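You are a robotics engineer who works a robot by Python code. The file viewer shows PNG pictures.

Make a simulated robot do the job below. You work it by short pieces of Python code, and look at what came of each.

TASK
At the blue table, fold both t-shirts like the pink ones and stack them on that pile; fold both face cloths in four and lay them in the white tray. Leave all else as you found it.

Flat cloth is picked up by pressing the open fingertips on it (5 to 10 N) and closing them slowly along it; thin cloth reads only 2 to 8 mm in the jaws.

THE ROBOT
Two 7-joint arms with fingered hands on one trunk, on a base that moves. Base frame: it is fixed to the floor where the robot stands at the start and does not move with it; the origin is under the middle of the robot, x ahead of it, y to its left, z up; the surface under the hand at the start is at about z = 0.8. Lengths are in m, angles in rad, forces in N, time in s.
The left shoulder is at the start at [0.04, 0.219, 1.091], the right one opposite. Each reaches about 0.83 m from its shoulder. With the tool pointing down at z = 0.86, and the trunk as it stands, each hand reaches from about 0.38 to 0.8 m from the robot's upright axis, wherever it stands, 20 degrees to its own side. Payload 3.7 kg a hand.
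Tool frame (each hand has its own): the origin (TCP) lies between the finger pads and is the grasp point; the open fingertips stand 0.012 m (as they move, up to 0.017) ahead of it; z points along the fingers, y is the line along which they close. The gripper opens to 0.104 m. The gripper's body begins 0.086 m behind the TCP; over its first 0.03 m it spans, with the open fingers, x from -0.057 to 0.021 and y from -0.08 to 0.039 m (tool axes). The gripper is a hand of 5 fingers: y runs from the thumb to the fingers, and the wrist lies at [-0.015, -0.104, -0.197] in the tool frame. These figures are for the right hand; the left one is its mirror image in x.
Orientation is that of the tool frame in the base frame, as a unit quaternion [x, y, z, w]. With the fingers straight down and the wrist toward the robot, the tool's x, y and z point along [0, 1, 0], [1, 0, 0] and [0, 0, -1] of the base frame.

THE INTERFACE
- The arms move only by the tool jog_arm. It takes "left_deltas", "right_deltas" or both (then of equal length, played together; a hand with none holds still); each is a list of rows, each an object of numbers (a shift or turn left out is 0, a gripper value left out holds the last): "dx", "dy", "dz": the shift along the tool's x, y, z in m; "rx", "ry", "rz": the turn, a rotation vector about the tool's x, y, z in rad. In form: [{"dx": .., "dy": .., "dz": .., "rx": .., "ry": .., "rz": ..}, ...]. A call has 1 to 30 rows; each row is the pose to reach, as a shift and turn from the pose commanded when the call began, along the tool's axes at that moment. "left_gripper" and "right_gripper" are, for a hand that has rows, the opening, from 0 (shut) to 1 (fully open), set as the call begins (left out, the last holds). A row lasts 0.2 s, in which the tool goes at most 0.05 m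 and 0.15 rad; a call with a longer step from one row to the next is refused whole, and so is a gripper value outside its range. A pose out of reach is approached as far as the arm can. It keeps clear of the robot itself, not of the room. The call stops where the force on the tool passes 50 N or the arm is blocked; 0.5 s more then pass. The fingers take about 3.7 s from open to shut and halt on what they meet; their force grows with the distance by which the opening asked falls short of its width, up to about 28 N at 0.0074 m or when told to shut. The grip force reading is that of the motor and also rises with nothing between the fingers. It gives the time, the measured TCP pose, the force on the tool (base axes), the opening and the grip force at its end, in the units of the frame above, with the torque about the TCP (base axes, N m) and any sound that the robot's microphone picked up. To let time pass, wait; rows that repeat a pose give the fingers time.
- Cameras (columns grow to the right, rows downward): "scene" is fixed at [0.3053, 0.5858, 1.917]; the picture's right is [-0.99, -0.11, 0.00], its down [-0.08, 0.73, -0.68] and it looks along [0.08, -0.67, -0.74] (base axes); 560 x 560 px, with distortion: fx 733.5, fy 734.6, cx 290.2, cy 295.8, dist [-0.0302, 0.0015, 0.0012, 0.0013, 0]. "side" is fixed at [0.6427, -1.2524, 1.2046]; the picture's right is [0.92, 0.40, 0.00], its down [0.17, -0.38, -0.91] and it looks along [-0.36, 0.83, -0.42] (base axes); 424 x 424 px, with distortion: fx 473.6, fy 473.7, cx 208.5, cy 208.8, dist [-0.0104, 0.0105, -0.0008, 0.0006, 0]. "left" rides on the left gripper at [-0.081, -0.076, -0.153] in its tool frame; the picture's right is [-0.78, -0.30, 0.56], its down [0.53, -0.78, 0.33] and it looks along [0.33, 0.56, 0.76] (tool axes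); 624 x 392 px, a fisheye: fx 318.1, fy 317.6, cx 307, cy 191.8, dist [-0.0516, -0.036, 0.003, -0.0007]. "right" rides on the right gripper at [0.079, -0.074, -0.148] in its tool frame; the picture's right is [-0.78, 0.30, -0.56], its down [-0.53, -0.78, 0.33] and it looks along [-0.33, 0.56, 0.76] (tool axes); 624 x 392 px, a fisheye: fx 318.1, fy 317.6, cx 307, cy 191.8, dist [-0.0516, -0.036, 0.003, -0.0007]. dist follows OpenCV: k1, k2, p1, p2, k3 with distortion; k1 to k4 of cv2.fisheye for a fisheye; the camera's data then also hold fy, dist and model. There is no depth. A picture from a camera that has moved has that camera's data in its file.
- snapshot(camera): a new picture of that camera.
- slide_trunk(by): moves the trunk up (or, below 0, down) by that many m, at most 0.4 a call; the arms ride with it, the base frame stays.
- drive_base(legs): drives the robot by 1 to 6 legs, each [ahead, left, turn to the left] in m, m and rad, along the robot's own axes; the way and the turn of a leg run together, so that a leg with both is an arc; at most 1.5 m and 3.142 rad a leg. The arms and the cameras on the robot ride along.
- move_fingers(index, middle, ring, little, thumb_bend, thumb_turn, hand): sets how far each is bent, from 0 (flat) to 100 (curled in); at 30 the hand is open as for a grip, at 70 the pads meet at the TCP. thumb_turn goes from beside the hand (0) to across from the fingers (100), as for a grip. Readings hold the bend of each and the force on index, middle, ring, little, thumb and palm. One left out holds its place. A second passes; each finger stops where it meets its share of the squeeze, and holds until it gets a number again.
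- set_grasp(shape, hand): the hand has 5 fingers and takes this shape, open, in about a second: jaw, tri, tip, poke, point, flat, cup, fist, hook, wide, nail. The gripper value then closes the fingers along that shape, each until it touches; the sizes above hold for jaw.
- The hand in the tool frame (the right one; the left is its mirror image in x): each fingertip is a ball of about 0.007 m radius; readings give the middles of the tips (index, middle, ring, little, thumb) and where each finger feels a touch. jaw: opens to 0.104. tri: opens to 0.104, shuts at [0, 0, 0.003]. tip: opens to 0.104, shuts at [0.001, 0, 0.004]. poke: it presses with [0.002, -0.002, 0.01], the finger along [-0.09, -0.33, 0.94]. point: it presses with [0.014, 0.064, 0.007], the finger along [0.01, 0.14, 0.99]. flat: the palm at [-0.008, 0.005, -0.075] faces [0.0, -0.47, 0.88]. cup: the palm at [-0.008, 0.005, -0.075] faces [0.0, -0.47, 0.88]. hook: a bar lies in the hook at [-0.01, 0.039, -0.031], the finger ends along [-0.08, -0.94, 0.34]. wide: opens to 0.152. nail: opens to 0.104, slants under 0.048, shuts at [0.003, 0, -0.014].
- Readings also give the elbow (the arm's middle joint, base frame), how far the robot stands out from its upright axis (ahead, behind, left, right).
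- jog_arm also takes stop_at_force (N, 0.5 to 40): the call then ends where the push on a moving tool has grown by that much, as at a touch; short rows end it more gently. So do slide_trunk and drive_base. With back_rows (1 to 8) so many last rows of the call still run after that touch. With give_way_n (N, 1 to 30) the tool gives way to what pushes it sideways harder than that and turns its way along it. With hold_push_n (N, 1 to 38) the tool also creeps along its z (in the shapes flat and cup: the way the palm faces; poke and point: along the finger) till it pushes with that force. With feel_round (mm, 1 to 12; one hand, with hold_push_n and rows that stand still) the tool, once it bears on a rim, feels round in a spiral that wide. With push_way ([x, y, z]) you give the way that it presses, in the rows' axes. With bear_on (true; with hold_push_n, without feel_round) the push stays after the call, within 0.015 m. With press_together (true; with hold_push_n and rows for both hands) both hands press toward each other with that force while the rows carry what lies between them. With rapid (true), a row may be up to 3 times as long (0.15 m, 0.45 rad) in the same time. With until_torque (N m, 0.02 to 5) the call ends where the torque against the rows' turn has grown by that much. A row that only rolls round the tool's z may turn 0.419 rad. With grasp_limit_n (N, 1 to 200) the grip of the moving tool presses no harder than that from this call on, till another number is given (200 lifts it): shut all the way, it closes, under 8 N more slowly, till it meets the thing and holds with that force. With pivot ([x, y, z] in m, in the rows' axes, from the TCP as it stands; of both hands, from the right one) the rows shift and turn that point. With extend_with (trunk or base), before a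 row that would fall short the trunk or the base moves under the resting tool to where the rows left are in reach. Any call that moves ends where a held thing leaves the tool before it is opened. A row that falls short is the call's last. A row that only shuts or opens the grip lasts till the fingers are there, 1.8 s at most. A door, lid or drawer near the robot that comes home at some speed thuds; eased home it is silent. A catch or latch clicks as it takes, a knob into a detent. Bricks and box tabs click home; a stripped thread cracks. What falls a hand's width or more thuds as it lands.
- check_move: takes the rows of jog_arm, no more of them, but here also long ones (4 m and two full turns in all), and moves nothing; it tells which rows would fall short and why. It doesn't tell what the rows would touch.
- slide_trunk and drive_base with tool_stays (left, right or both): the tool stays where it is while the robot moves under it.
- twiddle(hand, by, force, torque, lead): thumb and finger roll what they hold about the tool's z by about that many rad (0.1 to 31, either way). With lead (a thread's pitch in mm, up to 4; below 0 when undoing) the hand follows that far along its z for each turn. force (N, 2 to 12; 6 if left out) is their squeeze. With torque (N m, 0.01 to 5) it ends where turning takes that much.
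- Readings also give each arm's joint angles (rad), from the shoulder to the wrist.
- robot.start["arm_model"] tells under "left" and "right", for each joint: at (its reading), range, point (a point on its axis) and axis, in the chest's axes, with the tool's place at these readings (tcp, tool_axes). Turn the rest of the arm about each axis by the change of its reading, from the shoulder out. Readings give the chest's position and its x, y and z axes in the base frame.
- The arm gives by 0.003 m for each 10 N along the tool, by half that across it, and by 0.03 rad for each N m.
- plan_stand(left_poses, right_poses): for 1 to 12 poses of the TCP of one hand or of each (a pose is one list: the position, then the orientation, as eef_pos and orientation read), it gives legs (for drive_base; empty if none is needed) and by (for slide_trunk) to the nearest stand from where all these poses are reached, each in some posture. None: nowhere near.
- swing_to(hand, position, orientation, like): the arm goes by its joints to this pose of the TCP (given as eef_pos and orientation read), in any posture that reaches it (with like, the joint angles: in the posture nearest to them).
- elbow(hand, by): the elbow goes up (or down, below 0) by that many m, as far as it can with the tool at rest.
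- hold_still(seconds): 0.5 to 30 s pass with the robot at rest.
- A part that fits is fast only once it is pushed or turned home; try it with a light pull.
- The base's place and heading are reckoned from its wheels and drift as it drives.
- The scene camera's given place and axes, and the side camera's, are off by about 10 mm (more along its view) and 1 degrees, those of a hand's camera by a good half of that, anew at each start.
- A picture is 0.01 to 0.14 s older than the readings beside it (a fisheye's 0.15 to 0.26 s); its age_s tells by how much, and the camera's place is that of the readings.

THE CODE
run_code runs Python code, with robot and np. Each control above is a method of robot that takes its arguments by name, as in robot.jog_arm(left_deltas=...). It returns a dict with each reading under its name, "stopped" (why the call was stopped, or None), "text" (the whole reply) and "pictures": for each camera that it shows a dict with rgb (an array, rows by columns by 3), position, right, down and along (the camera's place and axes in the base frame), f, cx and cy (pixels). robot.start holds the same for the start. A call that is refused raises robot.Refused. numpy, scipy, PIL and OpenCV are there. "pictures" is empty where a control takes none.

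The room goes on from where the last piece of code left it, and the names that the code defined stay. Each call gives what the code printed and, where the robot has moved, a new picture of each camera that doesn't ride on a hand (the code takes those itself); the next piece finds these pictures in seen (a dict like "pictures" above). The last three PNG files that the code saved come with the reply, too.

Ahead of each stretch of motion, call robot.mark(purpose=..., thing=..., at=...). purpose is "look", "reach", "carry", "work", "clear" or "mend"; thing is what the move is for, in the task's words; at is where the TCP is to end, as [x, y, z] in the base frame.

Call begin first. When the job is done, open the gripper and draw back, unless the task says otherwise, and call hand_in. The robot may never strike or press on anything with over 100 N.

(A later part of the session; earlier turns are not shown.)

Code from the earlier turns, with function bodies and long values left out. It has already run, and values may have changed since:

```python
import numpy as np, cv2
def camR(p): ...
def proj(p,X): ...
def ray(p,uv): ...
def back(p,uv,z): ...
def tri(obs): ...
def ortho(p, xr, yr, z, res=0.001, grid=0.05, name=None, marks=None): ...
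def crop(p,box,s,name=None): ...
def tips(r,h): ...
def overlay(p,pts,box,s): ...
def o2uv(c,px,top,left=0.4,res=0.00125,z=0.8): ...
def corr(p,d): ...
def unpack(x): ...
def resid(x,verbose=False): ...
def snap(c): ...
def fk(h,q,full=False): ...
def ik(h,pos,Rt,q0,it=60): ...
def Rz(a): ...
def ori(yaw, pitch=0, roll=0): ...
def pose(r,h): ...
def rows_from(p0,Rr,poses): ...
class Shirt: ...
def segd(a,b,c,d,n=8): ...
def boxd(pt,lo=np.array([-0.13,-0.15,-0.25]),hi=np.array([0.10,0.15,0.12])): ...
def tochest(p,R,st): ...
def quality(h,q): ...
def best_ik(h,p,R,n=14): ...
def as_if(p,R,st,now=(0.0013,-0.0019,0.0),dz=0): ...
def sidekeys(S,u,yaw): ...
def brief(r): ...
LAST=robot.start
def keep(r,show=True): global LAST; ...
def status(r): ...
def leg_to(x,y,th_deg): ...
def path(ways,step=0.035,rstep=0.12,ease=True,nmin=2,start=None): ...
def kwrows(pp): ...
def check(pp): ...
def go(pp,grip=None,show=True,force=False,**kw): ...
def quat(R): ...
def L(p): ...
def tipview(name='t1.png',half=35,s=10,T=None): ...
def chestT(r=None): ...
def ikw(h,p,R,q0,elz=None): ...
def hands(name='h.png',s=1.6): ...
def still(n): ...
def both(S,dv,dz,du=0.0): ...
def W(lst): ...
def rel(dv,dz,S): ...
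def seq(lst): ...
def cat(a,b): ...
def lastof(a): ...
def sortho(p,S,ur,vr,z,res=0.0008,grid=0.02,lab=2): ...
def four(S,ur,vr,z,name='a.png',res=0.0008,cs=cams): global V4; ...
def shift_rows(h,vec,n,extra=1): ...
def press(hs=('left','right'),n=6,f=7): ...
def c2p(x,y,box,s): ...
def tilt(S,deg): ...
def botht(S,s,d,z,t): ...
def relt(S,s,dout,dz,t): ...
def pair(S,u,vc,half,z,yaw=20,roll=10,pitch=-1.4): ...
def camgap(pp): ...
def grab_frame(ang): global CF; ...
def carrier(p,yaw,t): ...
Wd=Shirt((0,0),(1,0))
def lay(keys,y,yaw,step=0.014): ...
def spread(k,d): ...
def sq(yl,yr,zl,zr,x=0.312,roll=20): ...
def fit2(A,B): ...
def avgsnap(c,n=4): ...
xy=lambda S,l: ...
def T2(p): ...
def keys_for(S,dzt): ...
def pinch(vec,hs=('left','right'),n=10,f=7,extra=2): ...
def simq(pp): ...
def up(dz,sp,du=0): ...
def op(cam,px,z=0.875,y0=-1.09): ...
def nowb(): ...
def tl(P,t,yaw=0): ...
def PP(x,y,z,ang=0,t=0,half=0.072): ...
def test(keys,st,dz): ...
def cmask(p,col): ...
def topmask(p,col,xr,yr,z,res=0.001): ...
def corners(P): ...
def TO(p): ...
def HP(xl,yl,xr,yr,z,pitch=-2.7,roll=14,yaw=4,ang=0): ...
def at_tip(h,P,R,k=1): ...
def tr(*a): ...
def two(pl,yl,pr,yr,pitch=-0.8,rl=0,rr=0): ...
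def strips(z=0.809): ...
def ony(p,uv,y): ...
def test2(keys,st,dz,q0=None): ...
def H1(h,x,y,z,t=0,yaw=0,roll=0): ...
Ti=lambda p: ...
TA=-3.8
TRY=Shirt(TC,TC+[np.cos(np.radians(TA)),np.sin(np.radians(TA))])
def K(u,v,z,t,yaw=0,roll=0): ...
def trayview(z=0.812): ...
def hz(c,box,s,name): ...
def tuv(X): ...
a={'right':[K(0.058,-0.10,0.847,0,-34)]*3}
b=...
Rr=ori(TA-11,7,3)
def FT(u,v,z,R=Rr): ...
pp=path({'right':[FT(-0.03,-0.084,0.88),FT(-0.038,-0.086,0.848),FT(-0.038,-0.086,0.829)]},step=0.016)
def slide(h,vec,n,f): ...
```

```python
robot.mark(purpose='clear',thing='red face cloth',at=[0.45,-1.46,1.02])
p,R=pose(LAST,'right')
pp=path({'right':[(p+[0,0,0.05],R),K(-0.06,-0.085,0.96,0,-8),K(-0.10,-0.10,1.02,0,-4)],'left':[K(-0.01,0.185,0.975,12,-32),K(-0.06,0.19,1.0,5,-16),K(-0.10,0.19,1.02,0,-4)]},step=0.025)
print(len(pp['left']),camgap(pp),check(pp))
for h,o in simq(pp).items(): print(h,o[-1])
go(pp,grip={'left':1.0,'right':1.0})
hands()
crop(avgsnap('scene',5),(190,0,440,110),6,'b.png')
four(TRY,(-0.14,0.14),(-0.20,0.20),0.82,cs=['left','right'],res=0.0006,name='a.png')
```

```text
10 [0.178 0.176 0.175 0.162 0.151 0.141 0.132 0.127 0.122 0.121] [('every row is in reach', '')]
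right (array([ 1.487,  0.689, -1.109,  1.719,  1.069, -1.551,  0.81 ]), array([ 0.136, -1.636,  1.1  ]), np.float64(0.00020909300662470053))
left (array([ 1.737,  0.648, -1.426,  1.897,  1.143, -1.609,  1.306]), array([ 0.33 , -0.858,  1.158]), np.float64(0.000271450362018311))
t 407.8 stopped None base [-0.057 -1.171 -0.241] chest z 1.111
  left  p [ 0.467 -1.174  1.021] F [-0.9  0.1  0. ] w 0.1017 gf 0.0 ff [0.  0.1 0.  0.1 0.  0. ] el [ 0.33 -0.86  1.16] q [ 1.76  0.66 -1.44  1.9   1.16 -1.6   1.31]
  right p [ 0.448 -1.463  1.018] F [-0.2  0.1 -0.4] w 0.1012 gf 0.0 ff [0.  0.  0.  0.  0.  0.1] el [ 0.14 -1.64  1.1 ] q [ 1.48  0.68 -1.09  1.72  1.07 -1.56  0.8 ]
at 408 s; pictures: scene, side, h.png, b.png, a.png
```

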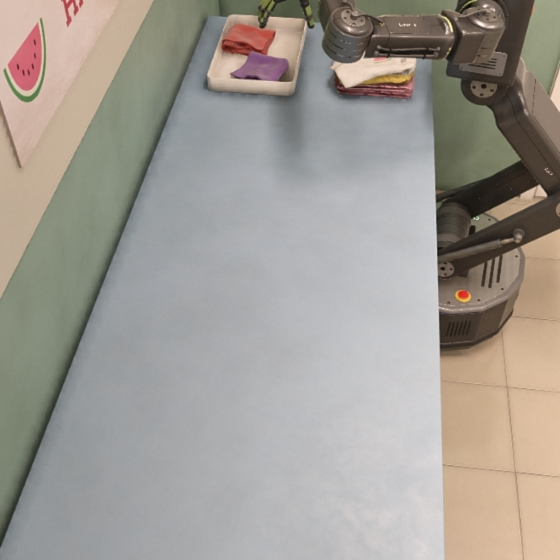

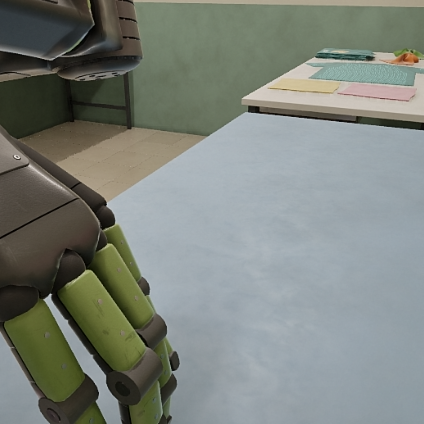

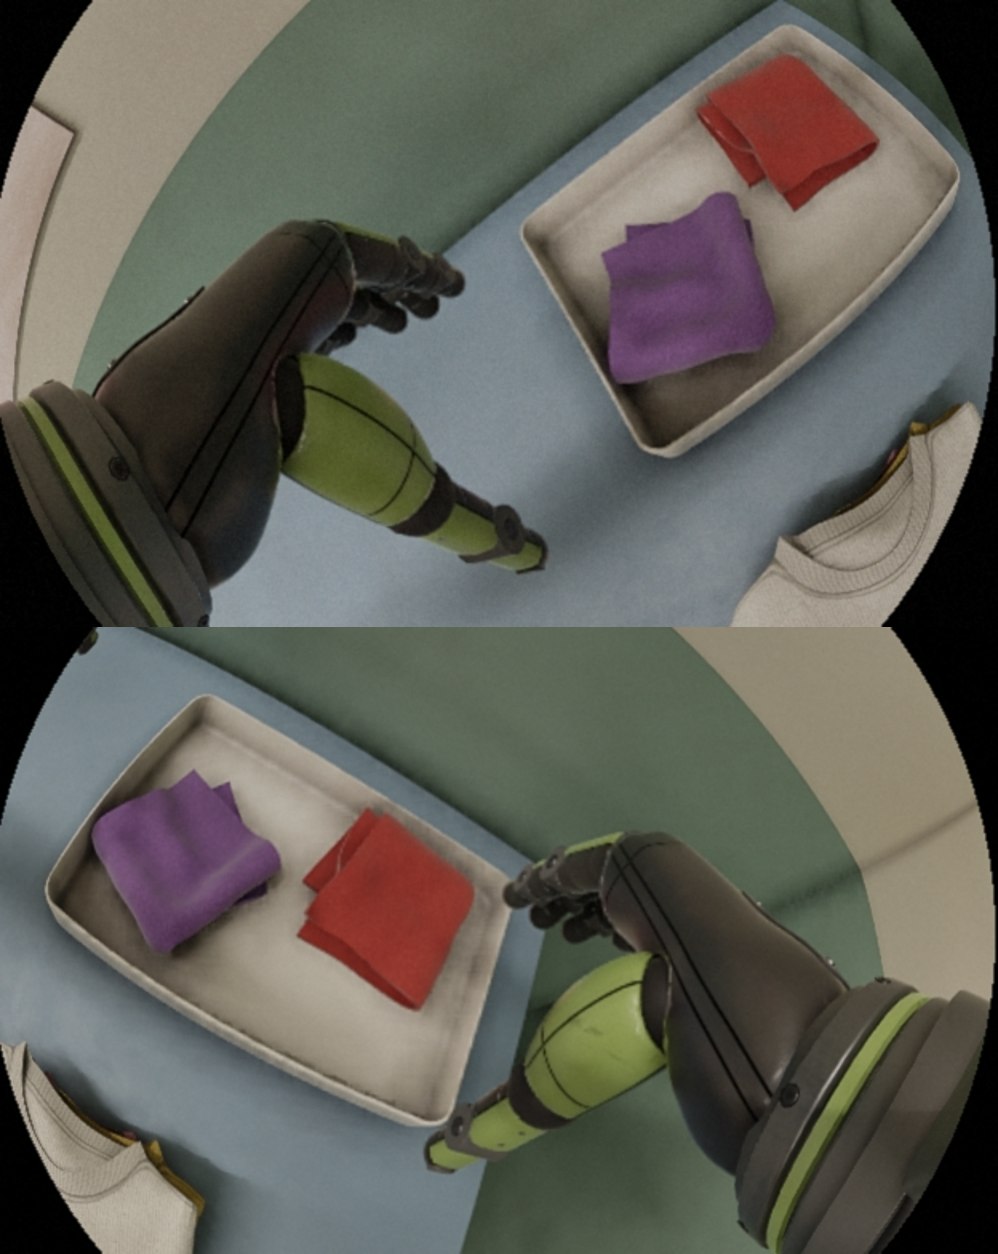

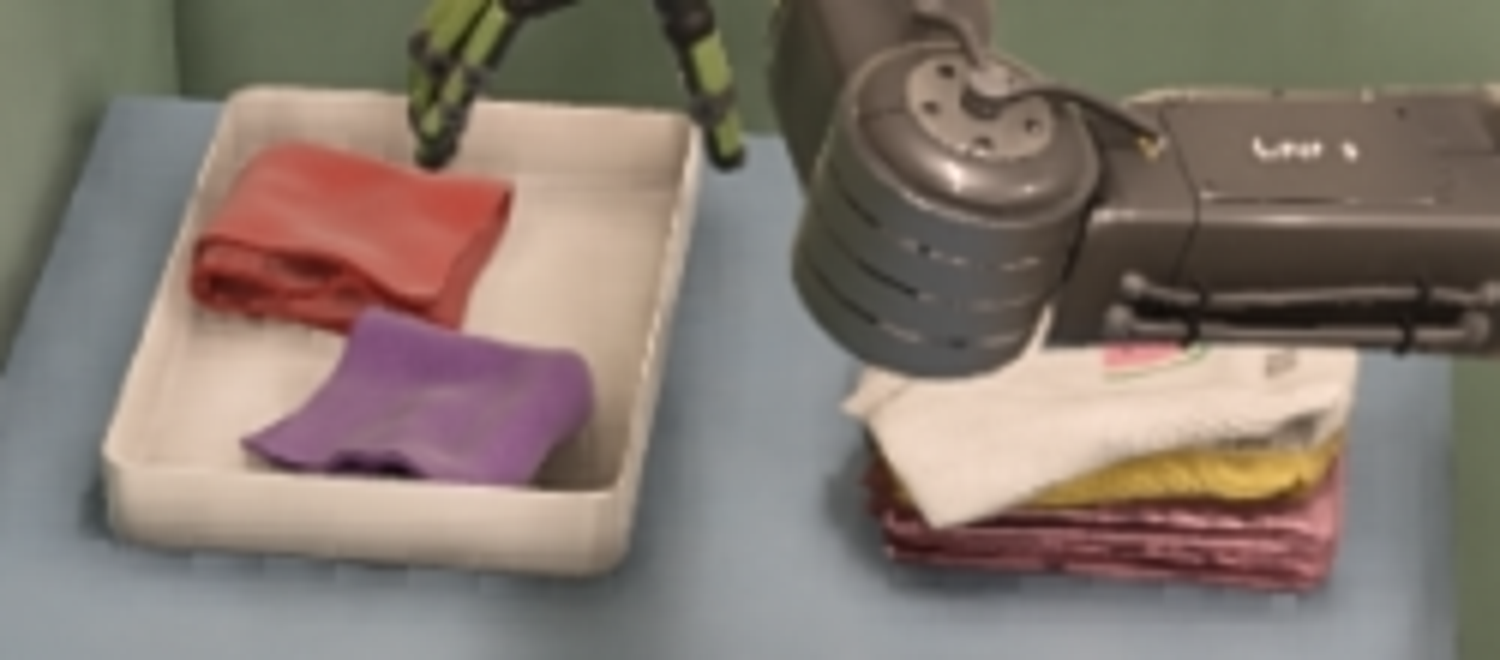

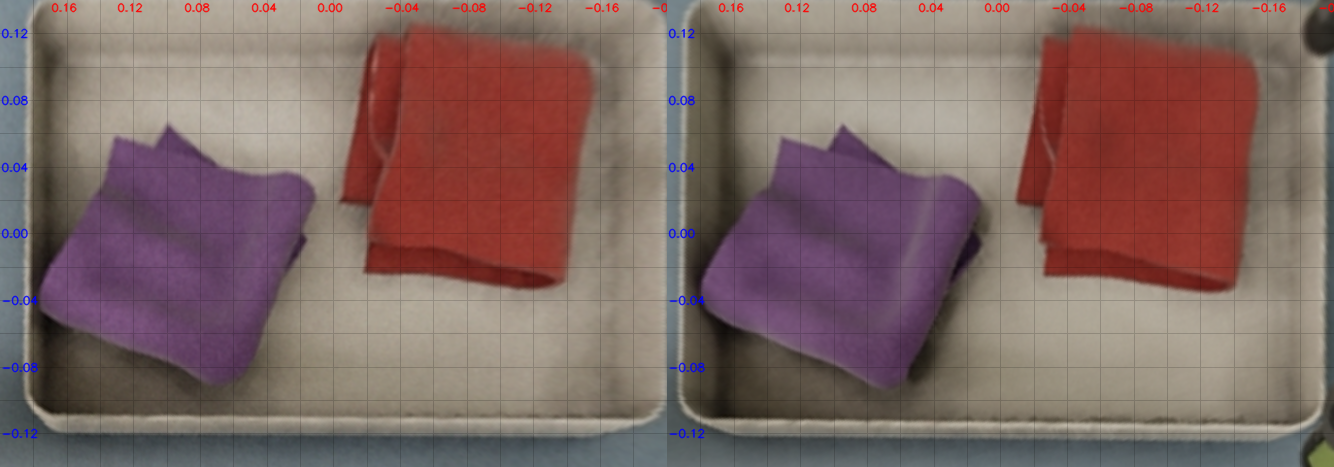

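```python
robot.mark(purpose='clear',thing='blue table',at=[0.17,-1.28,1.02])
b=LAST['robot x, y, heading']
leg=leg_to(b[0]-0.30,b[1]+0.06,-4); print(leg)
keep(robot.drive_base(legs=[leg]))
hands()
crop(avgsnap('scene',6),(190,0,440,110),6,'b.png')
four(Wd,(0.08,0.44),(-1.45,-1.09),0.885,cs=['left','right'],res=0.0005)
```

```text
[-0.3060450680078644, 0.012858076119564419, 0.17118682992022682]
t 410.5 stopped None base [-0.364 -1.113 -0.067] chest z 1.111
  left  p [ 0.156 -1.028  1.021] F [-0.2 -0.2 -0.2] w 0.1017 gf 0.1 ff [0.1 0.  0.  0.  0.  0. ] el [-0.03 -0.74  1.16] q [ 1.75  0.66 -1.44  1.9   1.16 -1.59  1.31]
  right p [ 0.187 -1.315  1.018] F [ 0.1  0.1 -0.2] w 0.1012 gf 0.0 ff [0.  0.  0.  0.  0.1 0. ] el [-0.09 -1.54  1.1 ] q [ 1.48  0.68 -1.09  1.71  1.07 -1.56  0.8 ]
at 411 s; pictures: scene, side, h.png, b.png, a.png
```

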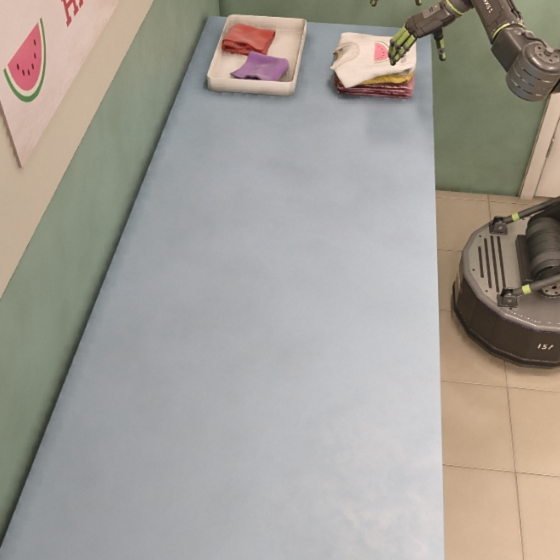

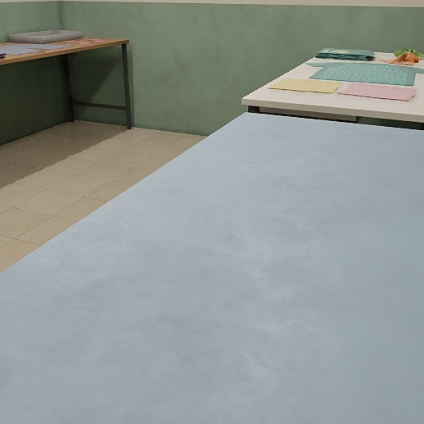

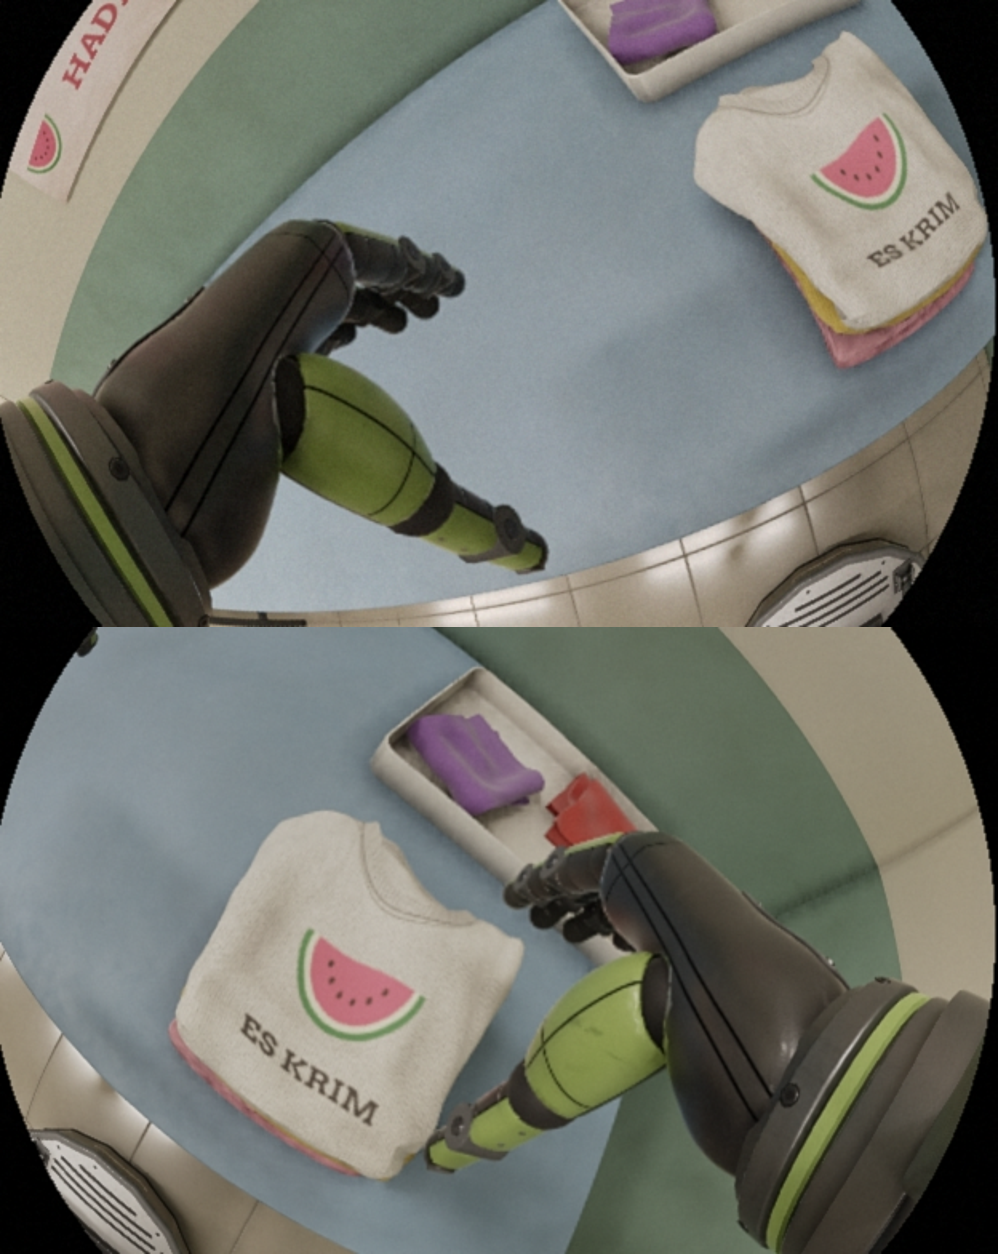

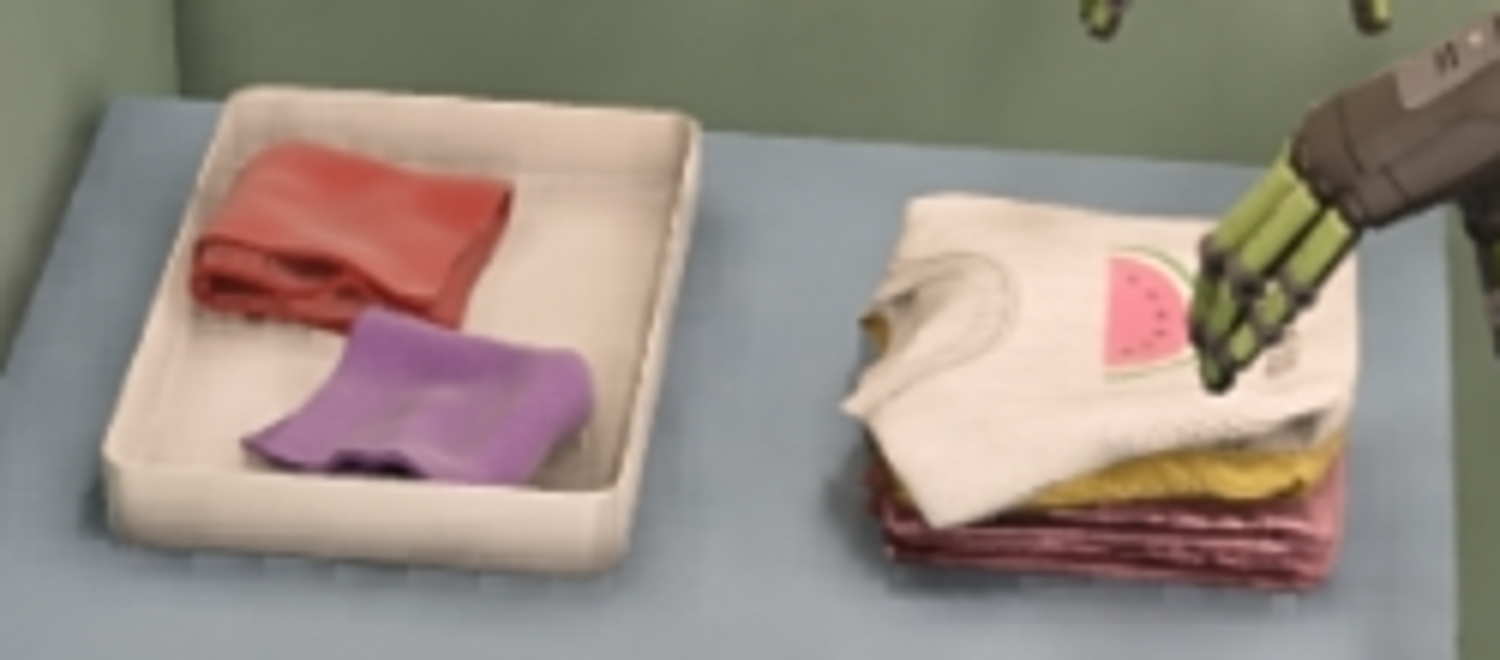

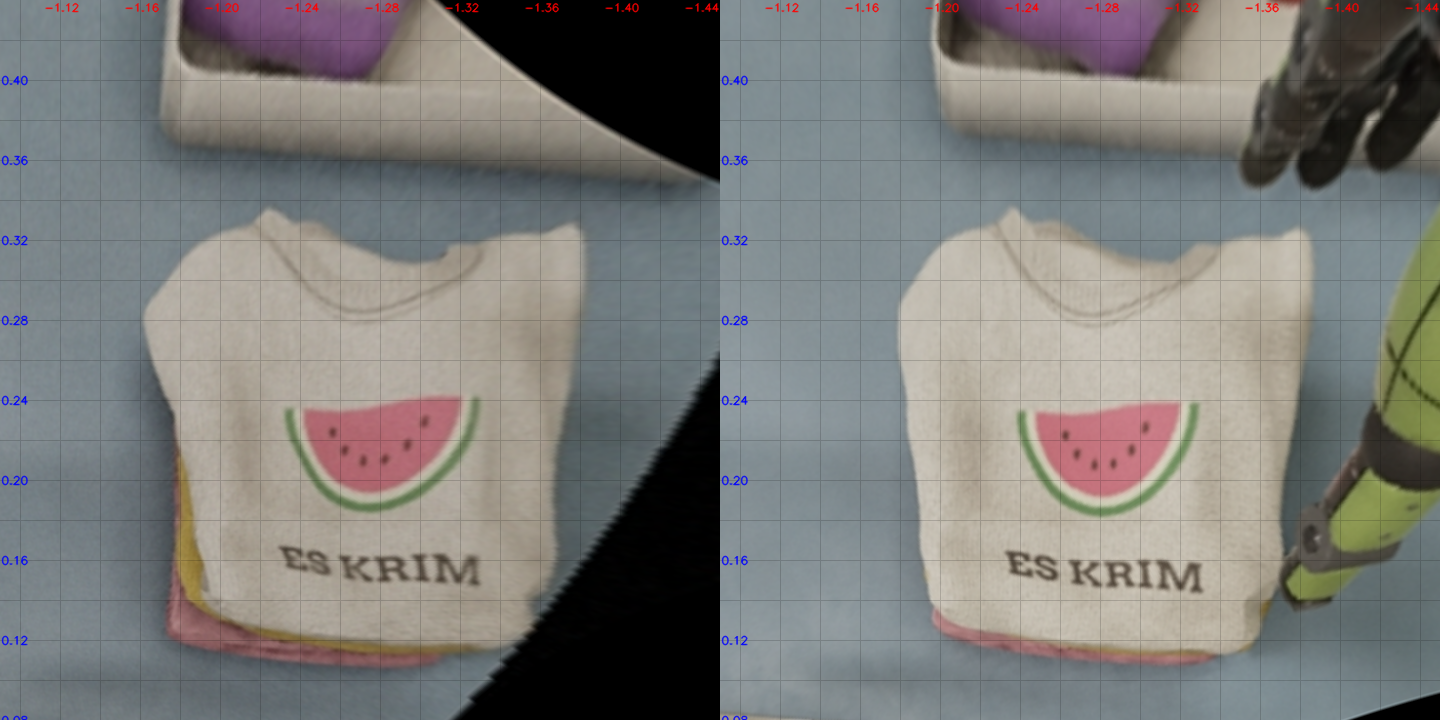

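Request:
hand_in()

```text
Handed in.
```

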